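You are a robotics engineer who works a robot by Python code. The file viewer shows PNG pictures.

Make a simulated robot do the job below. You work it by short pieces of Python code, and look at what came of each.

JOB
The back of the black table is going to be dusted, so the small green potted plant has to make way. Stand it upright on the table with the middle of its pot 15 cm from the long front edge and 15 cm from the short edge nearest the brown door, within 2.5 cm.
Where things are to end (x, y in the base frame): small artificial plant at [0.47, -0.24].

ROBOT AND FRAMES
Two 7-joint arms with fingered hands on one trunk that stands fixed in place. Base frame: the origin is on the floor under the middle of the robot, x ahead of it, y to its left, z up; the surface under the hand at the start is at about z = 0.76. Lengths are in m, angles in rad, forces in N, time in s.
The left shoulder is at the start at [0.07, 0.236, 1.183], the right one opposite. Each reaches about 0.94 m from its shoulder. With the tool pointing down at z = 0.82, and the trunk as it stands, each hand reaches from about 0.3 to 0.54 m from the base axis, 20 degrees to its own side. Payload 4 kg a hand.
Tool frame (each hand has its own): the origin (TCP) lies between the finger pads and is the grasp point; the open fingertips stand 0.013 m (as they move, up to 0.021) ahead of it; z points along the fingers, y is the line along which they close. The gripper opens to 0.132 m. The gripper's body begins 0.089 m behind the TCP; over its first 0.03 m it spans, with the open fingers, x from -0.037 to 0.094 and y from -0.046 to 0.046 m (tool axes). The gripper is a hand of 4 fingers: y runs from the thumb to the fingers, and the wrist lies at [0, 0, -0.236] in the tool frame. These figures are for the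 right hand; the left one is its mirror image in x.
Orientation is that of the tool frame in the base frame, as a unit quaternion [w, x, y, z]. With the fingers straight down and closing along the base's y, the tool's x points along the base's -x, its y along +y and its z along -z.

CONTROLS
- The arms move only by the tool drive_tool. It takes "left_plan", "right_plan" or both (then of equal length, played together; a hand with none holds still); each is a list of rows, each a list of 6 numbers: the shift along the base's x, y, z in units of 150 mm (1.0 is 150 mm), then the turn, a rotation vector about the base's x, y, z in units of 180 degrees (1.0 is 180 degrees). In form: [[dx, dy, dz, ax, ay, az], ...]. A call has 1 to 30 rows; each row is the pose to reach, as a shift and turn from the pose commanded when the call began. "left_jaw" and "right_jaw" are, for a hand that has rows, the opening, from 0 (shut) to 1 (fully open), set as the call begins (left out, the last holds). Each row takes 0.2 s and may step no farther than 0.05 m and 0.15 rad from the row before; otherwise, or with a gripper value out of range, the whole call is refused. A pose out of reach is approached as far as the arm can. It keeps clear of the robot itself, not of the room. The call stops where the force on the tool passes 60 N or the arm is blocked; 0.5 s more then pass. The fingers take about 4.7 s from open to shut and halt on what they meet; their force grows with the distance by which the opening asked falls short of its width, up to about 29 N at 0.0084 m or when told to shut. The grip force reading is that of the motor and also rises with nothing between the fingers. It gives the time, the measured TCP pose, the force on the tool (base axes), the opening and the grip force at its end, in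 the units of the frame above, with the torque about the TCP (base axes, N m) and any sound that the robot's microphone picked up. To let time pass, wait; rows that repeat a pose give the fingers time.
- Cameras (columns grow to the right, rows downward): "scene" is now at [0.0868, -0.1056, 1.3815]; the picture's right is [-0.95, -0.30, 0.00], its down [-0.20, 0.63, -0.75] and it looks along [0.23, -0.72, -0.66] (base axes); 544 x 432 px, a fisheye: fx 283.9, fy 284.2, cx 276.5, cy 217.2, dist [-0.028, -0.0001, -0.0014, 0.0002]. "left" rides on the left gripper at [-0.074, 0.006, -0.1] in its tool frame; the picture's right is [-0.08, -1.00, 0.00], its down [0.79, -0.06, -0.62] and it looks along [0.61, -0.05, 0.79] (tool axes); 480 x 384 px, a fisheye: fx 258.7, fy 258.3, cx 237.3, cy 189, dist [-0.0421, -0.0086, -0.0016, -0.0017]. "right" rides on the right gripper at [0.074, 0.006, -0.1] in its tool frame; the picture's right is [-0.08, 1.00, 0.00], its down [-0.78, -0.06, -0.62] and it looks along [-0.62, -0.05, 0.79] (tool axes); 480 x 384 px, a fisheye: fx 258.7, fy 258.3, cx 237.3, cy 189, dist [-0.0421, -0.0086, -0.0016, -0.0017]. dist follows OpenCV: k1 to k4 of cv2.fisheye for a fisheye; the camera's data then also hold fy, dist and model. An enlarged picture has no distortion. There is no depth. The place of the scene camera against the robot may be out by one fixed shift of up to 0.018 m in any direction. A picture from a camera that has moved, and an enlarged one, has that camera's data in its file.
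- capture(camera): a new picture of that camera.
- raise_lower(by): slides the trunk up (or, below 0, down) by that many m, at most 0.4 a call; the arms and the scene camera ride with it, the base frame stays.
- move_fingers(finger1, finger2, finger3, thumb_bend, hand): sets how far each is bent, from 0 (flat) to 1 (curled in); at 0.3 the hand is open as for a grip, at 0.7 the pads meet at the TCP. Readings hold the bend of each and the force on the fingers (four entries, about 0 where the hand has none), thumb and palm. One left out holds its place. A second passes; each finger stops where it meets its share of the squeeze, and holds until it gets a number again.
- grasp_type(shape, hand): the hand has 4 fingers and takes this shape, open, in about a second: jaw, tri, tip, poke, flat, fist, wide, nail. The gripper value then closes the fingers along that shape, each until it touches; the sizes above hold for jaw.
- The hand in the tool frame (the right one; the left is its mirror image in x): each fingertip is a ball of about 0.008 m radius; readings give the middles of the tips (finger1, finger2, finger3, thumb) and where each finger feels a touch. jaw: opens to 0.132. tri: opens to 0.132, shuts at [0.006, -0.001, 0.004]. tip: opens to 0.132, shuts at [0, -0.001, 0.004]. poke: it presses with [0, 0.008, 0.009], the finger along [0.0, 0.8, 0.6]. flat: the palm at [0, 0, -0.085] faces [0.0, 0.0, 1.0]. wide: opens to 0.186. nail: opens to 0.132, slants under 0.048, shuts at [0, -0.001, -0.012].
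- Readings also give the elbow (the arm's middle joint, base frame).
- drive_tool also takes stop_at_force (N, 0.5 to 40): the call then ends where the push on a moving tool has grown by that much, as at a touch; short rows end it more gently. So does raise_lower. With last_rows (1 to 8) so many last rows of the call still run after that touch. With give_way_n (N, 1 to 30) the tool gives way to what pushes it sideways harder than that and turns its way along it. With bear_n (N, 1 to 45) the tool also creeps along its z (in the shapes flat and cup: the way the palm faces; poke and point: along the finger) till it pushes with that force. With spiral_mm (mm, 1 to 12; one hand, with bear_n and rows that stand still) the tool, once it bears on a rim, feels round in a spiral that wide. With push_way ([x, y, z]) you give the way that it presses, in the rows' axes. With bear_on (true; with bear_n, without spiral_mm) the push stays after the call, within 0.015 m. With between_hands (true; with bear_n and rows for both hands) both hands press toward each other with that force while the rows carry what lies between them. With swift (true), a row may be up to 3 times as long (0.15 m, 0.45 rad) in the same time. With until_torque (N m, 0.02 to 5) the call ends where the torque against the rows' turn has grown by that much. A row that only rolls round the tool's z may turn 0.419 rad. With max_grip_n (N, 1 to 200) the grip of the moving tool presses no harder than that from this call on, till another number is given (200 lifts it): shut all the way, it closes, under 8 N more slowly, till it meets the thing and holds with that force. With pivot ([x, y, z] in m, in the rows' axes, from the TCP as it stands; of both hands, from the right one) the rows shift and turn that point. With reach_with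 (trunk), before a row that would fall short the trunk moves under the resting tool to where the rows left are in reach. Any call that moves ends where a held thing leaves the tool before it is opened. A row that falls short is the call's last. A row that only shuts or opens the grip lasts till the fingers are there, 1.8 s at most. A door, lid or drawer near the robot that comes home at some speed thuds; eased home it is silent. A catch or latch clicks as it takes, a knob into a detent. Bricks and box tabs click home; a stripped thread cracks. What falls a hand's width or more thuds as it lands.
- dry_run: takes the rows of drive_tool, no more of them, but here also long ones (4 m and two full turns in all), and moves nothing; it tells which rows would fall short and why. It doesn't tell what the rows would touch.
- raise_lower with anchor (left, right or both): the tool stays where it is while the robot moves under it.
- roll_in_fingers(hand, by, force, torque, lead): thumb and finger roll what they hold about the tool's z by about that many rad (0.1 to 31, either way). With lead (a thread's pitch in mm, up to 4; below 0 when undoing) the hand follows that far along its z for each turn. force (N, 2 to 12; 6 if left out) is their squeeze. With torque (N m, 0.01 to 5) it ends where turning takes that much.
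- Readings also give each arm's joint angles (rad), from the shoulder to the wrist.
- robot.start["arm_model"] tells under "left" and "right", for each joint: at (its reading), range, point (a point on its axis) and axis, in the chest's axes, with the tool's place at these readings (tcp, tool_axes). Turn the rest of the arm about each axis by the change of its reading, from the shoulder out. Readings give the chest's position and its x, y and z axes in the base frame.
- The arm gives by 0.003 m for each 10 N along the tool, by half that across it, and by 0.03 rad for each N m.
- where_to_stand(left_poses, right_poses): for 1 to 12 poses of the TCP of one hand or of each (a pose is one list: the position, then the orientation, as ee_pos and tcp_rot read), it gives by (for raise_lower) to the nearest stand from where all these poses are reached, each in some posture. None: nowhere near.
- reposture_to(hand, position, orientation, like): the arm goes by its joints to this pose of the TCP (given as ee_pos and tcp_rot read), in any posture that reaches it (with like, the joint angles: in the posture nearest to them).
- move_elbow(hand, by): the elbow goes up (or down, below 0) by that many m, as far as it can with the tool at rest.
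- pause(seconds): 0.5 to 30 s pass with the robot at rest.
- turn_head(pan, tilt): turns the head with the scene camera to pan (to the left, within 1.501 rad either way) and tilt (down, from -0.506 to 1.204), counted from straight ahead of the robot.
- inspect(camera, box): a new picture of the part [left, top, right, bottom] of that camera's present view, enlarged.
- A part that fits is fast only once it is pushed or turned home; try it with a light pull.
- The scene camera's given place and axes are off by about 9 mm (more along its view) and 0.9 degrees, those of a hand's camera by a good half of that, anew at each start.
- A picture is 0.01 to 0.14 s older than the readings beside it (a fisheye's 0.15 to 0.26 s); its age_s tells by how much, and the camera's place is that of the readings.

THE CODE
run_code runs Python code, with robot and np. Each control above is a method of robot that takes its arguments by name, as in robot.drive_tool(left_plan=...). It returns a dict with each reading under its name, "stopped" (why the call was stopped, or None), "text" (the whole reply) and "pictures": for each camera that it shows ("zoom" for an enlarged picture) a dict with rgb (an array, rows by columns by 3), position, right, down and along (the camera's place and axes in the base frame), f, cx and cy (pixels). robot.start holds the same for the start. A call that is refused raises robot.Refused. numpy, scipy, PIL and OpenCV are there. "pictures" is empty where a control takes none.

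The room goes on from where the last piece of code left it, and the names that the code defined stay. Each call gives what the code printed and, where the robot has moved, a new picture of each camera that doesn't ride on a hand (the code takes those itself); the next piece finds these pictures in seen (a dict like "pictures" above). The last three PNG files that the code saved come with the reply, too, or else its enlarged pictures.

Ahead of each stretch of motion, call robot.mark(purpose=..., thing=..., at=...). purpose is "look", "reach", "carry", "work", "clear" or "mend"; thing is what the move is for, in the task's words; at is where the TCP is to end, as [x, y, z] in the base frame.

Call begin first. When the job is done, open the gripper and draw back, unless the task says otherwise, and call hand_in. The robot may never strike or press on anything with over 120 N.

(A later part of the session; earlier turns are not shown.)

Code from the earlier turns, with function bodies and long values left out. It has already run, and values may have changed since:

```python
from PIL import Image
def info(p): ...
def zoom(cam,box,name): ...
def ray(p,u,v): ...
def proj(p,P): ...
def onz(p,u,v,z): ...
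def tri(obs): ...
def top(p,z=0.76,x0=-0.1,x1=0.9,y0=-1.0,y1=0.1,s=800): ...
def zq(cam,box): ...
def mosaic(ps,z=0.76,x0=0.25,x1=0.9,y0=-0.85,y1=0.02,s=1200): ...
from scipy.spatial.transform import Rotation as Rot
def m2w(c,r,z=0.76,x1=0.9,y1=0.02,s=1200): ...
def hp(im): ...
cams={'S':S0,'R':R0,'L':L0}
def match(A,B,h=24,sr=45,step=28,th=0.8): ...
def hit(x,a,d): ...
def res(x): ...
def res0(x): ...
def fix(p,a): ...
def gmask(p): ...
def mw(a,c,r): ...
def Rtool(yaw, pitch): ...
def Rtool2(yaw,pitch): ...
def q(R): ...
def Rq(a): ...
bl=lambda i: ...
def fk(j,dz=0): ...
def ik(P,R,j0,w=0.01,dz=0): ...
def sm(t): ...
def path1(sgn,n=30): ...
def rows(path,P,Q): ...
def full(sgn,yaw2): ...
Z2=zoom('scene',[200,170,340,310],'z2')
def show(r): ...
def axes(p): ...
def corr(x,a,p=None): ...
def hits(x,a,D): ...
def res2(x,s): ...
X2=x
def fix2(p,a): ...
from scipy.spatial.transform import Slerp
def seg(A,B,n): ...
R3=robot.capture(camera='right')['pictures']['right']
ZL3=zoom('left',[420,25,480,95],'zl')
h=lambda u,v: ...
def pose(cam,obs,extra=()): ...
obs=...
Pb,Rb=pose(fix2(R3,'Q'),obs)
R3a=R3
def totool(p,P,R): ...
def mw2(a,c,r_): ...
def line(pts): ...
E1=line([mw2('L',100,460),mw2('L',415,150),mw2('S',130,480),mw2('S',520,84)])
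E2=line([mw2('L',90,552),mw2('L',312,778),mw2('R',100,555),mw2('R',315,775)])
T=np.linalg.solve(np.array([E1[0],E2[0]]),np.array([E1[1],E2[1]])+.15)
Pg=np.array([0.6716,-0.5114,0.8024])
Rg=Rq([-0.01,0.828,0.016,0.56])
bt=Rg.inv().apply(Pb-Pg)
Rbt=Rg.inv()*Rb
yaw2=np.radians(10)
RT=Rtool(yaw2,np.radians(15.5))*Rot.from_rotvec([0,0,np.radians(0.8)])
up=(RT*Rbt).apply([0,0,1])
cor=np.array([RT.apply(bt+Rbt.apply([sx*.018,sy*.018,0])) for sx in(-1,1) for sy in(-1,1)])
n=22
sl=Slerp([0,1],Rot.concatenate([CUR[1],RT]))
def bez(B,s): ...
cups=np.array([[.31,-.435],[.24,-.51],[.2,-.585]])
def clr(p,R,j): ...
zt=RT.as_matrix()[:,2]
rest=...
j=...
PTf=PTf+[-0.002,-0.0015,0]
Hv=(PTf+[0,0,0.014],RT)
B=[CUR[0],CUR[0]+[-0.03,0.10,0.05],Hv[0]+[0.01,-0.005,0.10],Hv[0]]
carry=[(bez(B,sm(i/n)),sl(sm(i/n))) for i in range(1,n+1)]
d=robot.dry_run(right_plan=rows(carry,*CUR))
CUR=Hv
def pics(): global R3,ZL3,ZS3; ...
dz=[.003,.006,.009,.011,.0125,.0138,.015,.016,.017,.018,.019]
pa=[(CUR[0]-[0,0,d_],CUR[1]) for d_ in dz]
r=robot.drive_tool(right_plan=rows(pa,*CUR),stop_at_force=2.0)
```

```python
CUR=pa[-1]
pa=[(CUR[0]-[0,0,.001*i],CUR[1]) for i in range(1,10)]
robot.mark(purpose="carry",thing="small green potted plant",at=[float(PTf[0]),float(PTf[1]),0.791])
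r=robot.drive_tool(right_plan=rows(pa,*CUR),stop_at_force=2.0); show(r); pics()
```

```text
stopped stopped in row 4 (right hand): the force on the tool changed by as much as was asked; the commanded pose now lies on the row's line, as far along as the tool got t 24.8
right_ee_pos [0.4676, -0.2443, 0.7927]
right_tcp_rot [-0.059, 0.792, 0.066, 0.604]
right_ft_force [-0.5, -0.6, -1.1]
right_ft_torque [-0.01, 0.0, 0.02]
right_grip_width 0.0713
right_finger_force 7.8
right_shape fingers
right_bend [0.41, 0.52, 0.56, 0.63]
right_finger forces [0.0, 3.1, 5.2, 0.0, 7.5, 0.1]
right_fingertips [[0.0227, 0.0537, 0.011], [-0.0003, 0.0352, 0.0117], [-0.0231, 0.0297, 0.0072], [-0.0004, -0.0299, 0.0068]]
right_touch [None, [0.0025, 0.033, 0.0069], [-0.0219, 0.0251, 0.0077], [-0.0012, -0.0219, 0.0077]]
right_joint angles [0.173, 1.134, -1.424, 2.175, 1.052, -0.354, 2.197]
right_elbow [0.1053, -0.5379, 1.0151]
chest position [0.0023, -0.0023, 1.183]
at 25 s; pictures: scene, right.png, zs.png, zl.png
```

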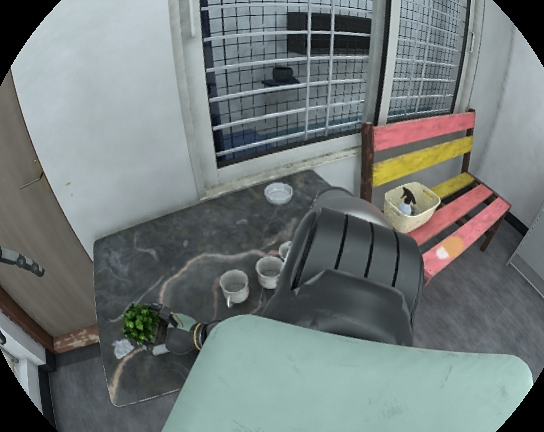

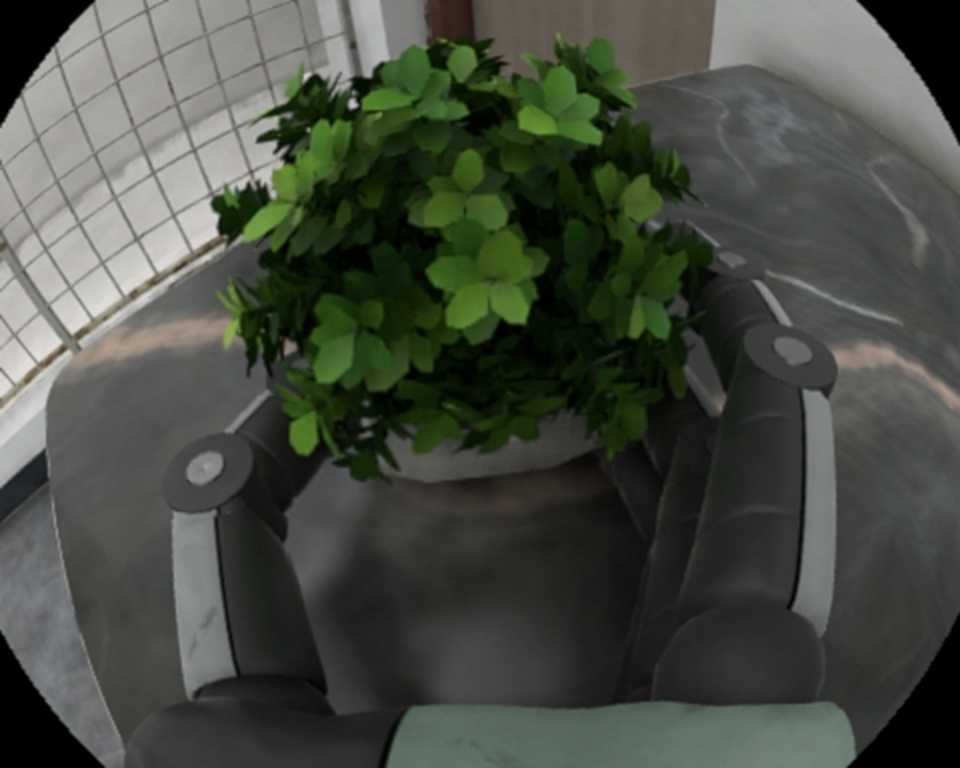

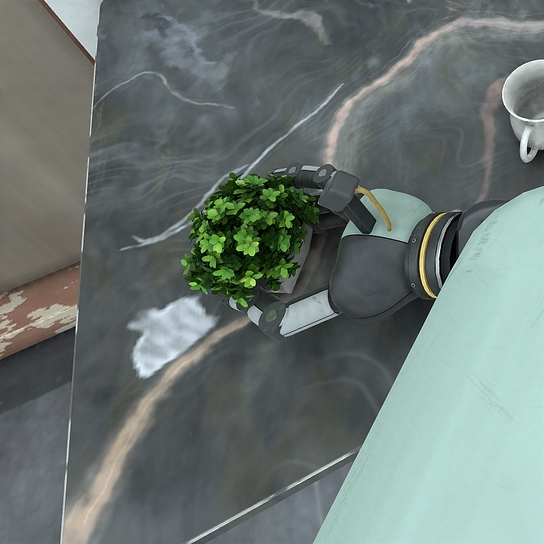

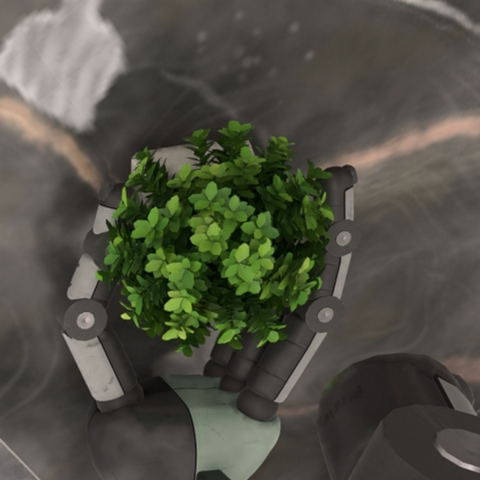

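```python
obs0={k:v for k,v in obs.items() if k!='w1'}
Pb0,Rb0=pose(fix2(R3a,'Q'),obs0); print('at pick',Pb0,Rb0.apply([0,0,1]),[(Pb0+Rb0.apply([sx*.018,sy*.018,0]))[2].round(4) for sx in(-1,1) for sy in (-1,1)])
obs2={'A':(490,281),'B':(467,196),'C':(556,121),'D':(416,98),'E':(355,332),'F':(640,295),'b1':(427,482),'b2':(560,466)}
Pb2,Rb2=pose(fix2(R3,'Q'),obs2); u=Rb2.apply([0,0,1]); print(Pb2,u,np.degrees(np.arccos(u[2])))
print([(Pb2+Rb2.apply([sx*.018,sy*.018,0]))[2].round(4) for sx in(-1,1) for sy in (-1,1)])
ZP=zoom('scene',[135,315,180,360],'zs'); ZQ=zoom('right',[170,170,330,300],'zr')
```

```text
resid [-2.  -0.2 -0.3  0.6  0.4 -1.2  0.8  1.6 -0.1  0.1  0.5 -0.2 -0.3  0.
  0.3  0.1 -0.3 -0.5]
at pick [ 0.6677 -0.5095  0.7688] [0.2064 0.0255 0.9781] [np.float64(0.7727), np.float64(0.7724), np.float64(0.7652), np.float64(0.7649)]
resid [-0.9 -0.1 -0.8 -0.4 -0.1 -1.6  1.   2.6  0.4  0.3  0.8  0.1  0.9 -0.8
 -3.4  0.8]
[ 0.4704 -0.2455  0.7614] [0.0132 0.001  0.9999] 0.7608648855606799
[np.float64(0.7616), np.float64(0.7616), np.float64(0.7611), np.float64(0.7612)]
zs (544, 544, 3) {'position': array([ 0.0862, -0.105 ,  1.3818]), 'right': array([-0.9533, -0.3021,  0.002 ]), 'down': array([-0.2006,  0.6281, -0.7518]), 'along': array([ 0.2258, -0.7171, -0.6594]), 'f': 2029.4, 'cx': 1273.9, 'cy': -739.9, 'age_s': 0.221}
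zr (480, 480, 3) {'position': array([ 0.3931, -0.2651,  0.8902]), 'right': array([ 0.155 , -0.984 , -0.0872]), 'down': array([-0.8015, -0.0736, -0.5935]), 'along': array([ 0.5776,  0.1618, -0.8002]), 'f': 688.7, 'cx': 198.3, 'cy': 97.8, 'age_s': 0.21}
at 25 s; pictures: zs.png, zr.png
```

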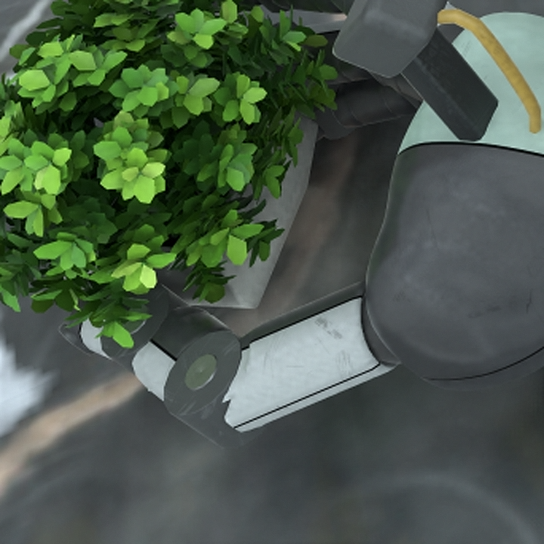

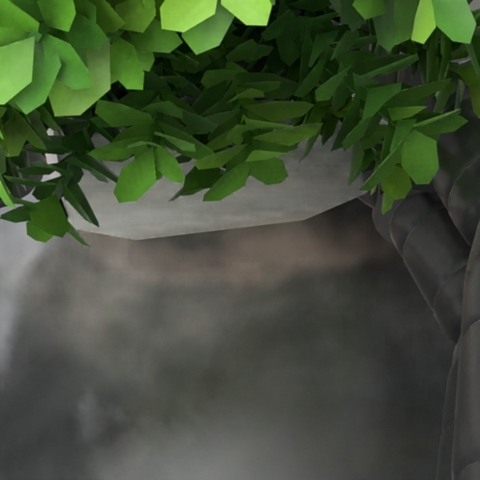

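```python
Pn=np.array(r['right_ee_pos'])
robot.mark(purpose="clear",thing="small green potted plant",at=[float(v) for v in Pn])
r=robot.move_fingers(hand="right",finger1=0.3,finger2=0.3,finger3=0.3,thumb_bend=0.3); show(r)
if r['right_grip_width']<0.125:
    r=robot.pause(seconds=1.5); show(r)
pics()
```

```text
stopped None t 26.1
right_ee_pos [0.4677, -0.2443, 0.793]
right_tcp_rot [-0.058, 0.792, 0.066, 0.604]
right_ft_force [0.6, -0.2, 0.4]
right_mean force [-0.35, 0.24, 0.36]
right_ft_torque [-0.03, 0.01, 0.0]
right_grip_width 0.1131
right_finger_force 0.2
right_shape fingers
right_bend [0.31, 0.42, 0.43, 0.39]
right_finger forces [0.0, 0.0, 0.3, 0.1, 0.0, 0.0]
right_fingertips [[0.0222, 0.0718, 0.006], [-0.0003, 0.0524, 0.0113], [-0.0231, 0.0518, 0.0083], [-0.0003, -0.054, 0.0076]]
right_touch [None, None, [-0.0307, 0.0517, 0.0114], None]
right_joint angles [0.173, 1.134, -1.424, 2.176, 1.052, -0.353, 2.197]
right_elbow [0.1053, -0.5379, 1.0151]
chest position [0.0023, -0.0023, 1.183]
stopped None t 27.6
right_ee_pos [0.4676, -0.2441, 0.793]
right_tcp_rot [-0.058, 0.792, 0.066, 0.604]
right_ft_force [-0.6, 0.3, 1.6]
right_mean force [0.02, 0.09, 0.53]
right_ft_torque [-0.06, -0.05, 0.03]
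right_grip_width 0.1265
right_finger_force 0.4
right_shape fingers
right_bend [0.3, 0.39, 0.38, 0.34]
right_finger forces [0.0, 0.1, 0.7, 0.0, 0.0, 0.0]
right_fingertips [[0.0229, 0.0743, 0.005], [0.0, 0.0583, 0.0107], [-0.023, 0.0595, 0.0096], [-0.0004, -0.0657, 0.0062]]
right_touch [None, None, [-0.0305, 0.059, 0.0108], None]
right_joint angles [0.173, 1.134, -1.424, 2.176, 1.052, -0.354, 2.196]
right_elbow [0.1053, -0.5379, 1.0151]
chest position [0.0023, -0.0023, 1.183]
at 28 s; pictures: scene, right.png, zs.png, zl.png
```

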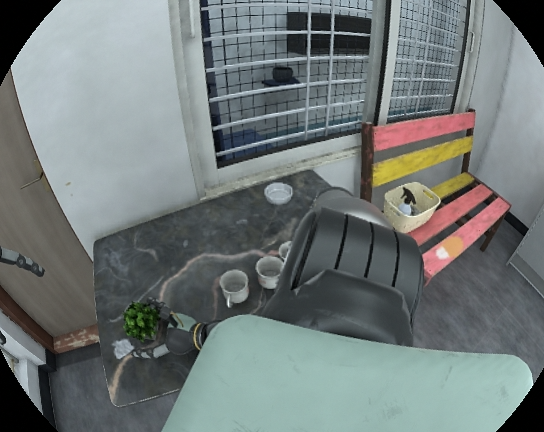

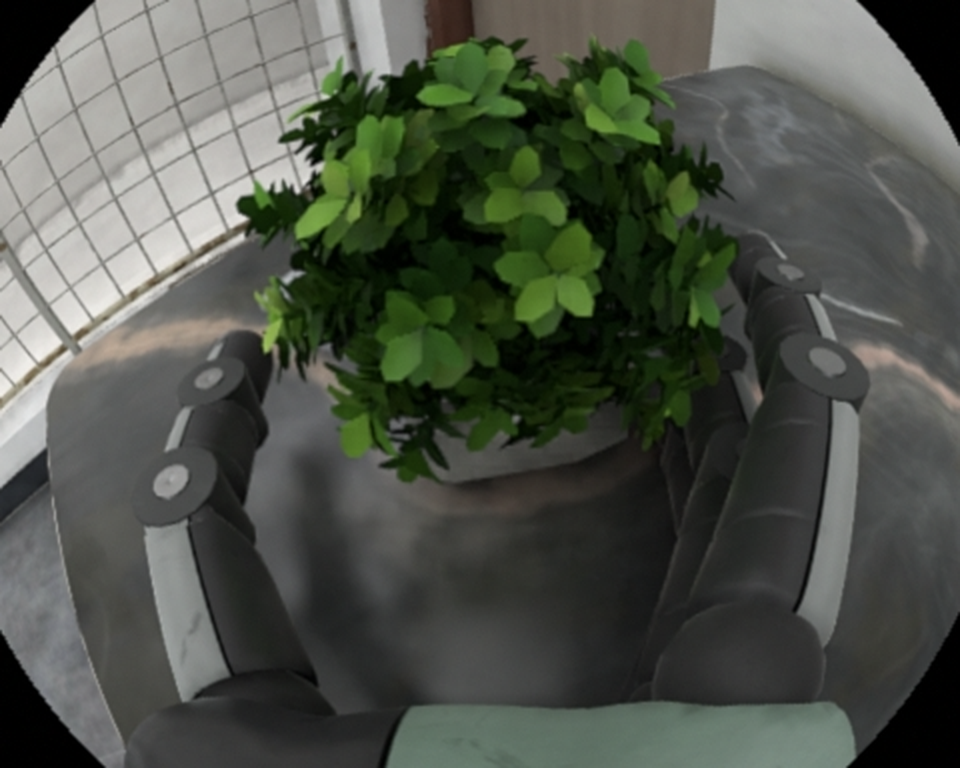

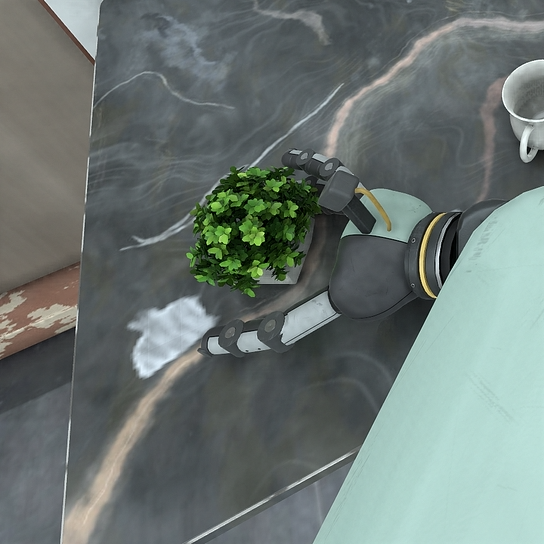

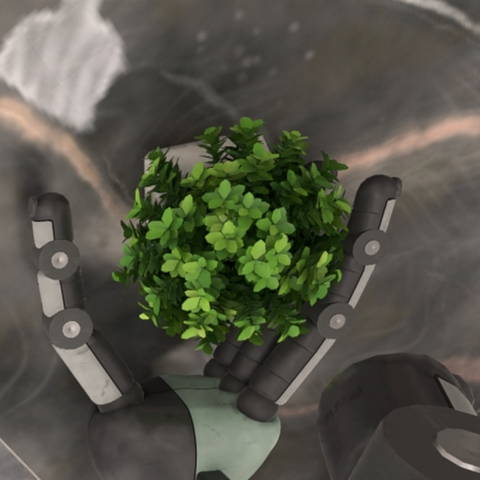

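```python
obs3={'A':(556,275),'B':(523,191),'C':(616,118),'D':(476,95),'E':(424,331),'F':(697,285),'b1':(447,483),'b2':(574,461)}
Pb3,Rb3=pose(fix2(R3,'Q'),obs3); u=Rb3.apply([0,0,1]); print(Pb3,u,np.degrees(np.arccos(u[2])))
CUR=(np.array([PTf[0],PTf[1],0.7927]),RT)
hand=np.concatenate([np.linspace([x_,.04,-.085],[x_,.07,-.04],5) for x_ in(-.023,0,.023)]+[np.linspace([x_,.07,-.04],[x_,.074,.005],5) for x_ in(-.023,0,.023)]+[np.linspace([0,-.04,-.085],[0,-.07,-.04],5),np.linspace([0,-.07,-.04],[0,-.076,.005],5)])
FC=Pb3+[0,0,.072]
REnd=Rtool(np.radians(22),np.radians(18)); End=np.array([0.41,-0.37,0.925])
Bz=[CUR[0],CUR[0]+[-0.095,0.0,0.03],CUR[0]+[-0.075,-0.02,0.11],End]
n=16; sl=Slerp([0,1],Rot.concatenate([RT,REnd]))
ret=[(bez(Bz,sm(i/n)),sl(sm(i/n)**1.5)) for i in range(1,n+1)]
j=np.array(r['right_joint angles'])
for p,R in ret:
    j,e=ik(p,R,j); bx=p+R.apply([-.059,0,-.12])
    print(p.round(3),j[3:5].round(2),round(e,3),'leaf',(np.linalg.norm(p+R.apply(hand)-FC,axis=1).min()-.058).round(3),'cup',round(clr(p,R,j),3),'box',bx.round(3))
print(robot.dry_run(right_plan=rows(ret,*CUR))['text'])
```

```text
resid [ 0.1  0.1 -0.6 -0.3  0.1 -0.9 -0.9  1.   0.7 -0.7  0.5  1.3  0.7 -0.7
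 -1.   0.7]
[ 0.4713 -0.2498  0.7619] [ 0.0134 -0.0138  0.9998] 1.1020903777450262
[ 0.466 -0.244  0.794] [2.18 1.05] 0.0 leaf 0.011 cup 0.052 box [ 0.336 -0.266  0.769]
[ 0.457 -0.244  0.797] [2.2  1.08] 0.0 leaf 0.01 cup 0.053 box [ 0.328 -0.266  0.772]
[ 0.445 -0.245  0.802] [2.23 1.1 ] 0.0 leaf 0.009 cup 0.055 box [ 0.316 -0.267  0.778]
[ 0.432 -0.246  0.81 ] [2.28 1.13] 0.0 leaf 0.011 cup 0.056 box [ 0.303 -0.269  0.786]
[ 0.42  -0.248  0.82 ] [2.32 1.14] 0.0 leaf 0.016 cup 0.056 box [ 0.291 -0.273  0.796]
[ 0.409 -0.252  0.833] [2.37 1.15] 0.0 leaf 0.025 cup 0.055 box [ 0.281 -0.279  0.809]
[ 0.402 -0.258  0.847] [2.42 1.14] 0.0 leaf 0.036 cup 0.054 box [ 0.274 -0.288  0.824]
[ 0.398 -0.267  0.862] [2.46 1.12] 0.0 leaf 0.047 cup 0.053 box [ 0.27  -0.299  0.839]
[ 0.396 -0.279  0.876] [2.48 1.09] 0.008 leaf 0.052 cup 0.051 box [ 0.269 -0.314  0.854]
[ 0.397 -0.293  0.89 ] [2.48 1.05] 0.02 leaf 0.053 cup 0.051 box [ 0.271 -0.331  0.868]
[ 0.4   -0.309  0.902] [2.48 1.09] 0.013 leaf 0.055 cup 0.052 box [ 0.274 -0.35   0.881]
[ 0.403 -0.326  0.911] [2.47 1.11] 0.0 leaf 0.059 cup 0.055 box [ 0.278 -0.37   0.89 ]
[ 0.405 -0.343  0.917] [2.44 1.12] 0.0 leaf 0.064 cup 0.059 box [ 0.281 -0.389  0.898]
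[ 0.408 -0.357  0.922] [2.41 1.13] 0.0 leaf 0.069 cup 0.063 box [ 0.285 -0.405  0.902]
[ 0.409 -0.366  0.924] [2.38 1.13] 0.0 leaf 0.073 cup 0.065 box [ 0.287 -0.416  0.905]
[ 0.41  -0.37   0.925] [2.37 1.13] 0.0 leaf 0.075 cup 0.066 box [ 0.287 -0.42   0.906]
every row is in reach
right fingertips at the last pose, as now bent (base frame): [[0.449, -0.434, 0.945], [0.441, -0.419, 0.921], [0.433, -0.424, 0.9], [0.39, -0.306, 0.922]]
at 28 s; pictures: scene
```

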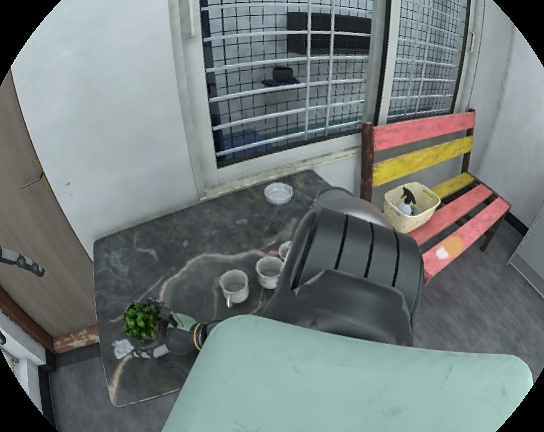

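```python
End=np.array([0.42,-0.41,0.95])
Bz=[CUR[0],CUR[0]+[-0.095,0.003,0.03],CUR[0]+[-0.075,-0.025,0.11],End]
ret=[(bez(Bz,sm(i/n)),sl(sm(i/n)**1.5)) for i in range(1,n+1)]
print(min(np.linalg.norm(p+R.apply(hand)-FC,axis=1).min()-.058 for p,R in ret))
d=robot.dry_run(right_plan=rows(ret,*CUR)); assert 'every row is in reach' in d['text'],d['text']
robot.mark(purpose="clear",thing="small green potted plant",at=[float(v) for v in End])
r=robot.drive_tool(right_plan=rows(ret,*CUR)); show(r)
ZF=zq('scene',[120,300,172,352]); Image.fromarray(ZF['rgb']).save('zs.png')
ZLF=zq('left',[275,85,385,195]); Image.fromarray(ZLF['rgb']).save('zl.png')
Z2b=zq('scene',[200,170,340,310]); Image.fromarray(np.hstack([Z2['rgb'],Z2b['rgb']])).save('cups.png')
```

```text
0.008425432553721628
stopped None t 31.1
right_ee_pos [0.4192, -0.409, 0.9496]
right_tcp_rot [-0.112, 0.794, 0.155, 0.578]
right_ft_force [0.9, -0.4, 0.2]
right_ft_torque [0.04, 0.0, -0.02]
right_grip_width 0.1365
right_finger_force 0.0
right_shape fingers
right_bend [0.3, 0.29, 0.3, 0.29]
right_finger forces [0.1, 0.0, 0.1, 0.1, 0.0, 0.1]
right_fingertips [[0.0229, 0.0743, 0.005], [0.0002, 0.0747, 0.0047], [-0.0237, 0.0745, 0.0056], [0.0006, -0.0759, 0.0041]]
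right_joint angles [0.113, 2.053, -1.37, 2.327, 0.915, 0.12, 2.838]
right_elbow [0.0597, -0.557, 1.3195]
chest position [0.0026, -0.0032, 1.1829]
at 31 s; pictures: scene, zs.png, zl.png, cups.png
```

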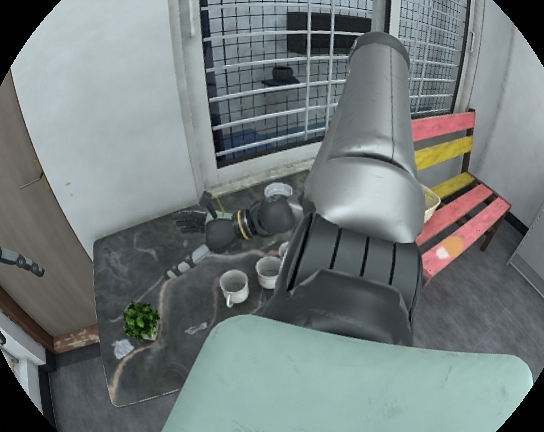

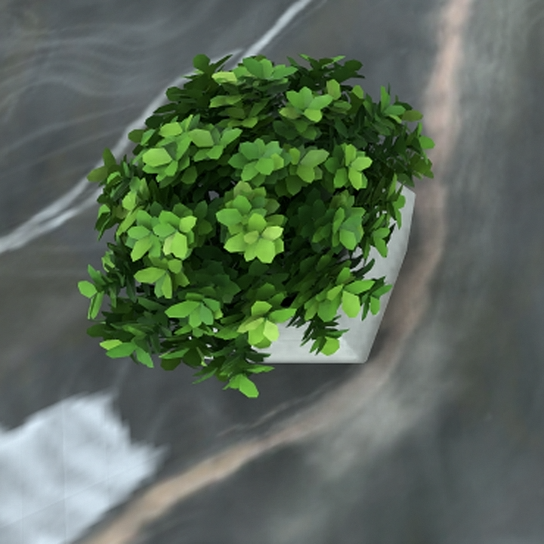

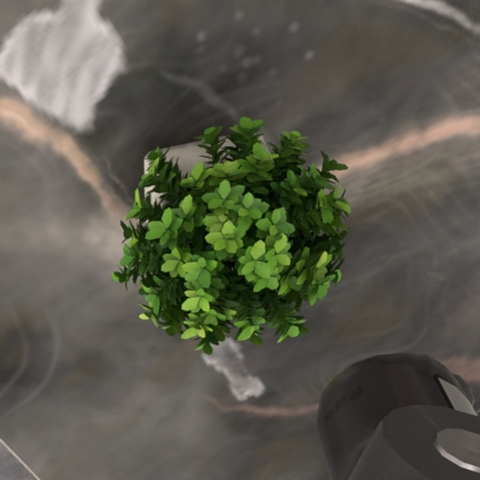

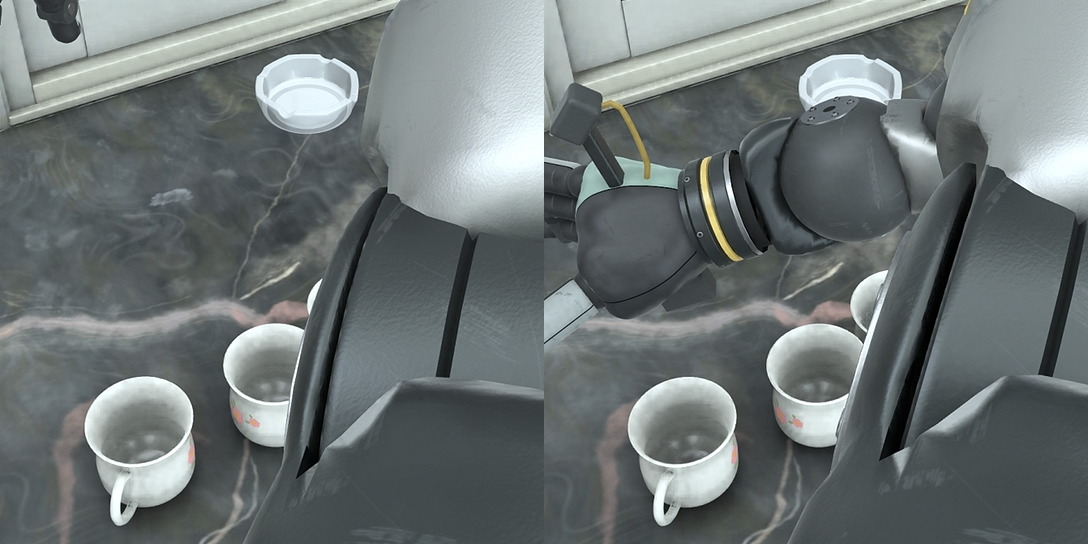

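```python
cf=fix2(ZF,'S')
b1=onz(cf,365,362,X2[18]); b2=onz(cf,405,256,X2[18]); e=b2-b1; nrm=np.array([-e[1],e[0],0])
c=(b1+b2)/2+nrm/np.linalg.norm(nrm)*0.018
for nm,p in (('scene',c),('hand',Pb3)):
    print(nm,p[:2],'short edge',round(E1[0]@p[:2]-E1[1],4),'front edge',round(E2[0]@p[:2]-E2[1],4),'off',np.linalg.norm(p[:2]-[.47,-.24]).round(4))
print(np.linalg.norm(e))
```

```text
scene [ 0.4732 -0.2534] short edge 0.151 front edge 0.1631 off 0.0138
hand [ 0.4713 -0.2498] short edge 0.1498 front edge 0.1593 off 0.0099
0.03343884022775995
at 31 s; pictures: none, as the robot has not moved
```

Request:
hand_in()

```text
Handed in.
```

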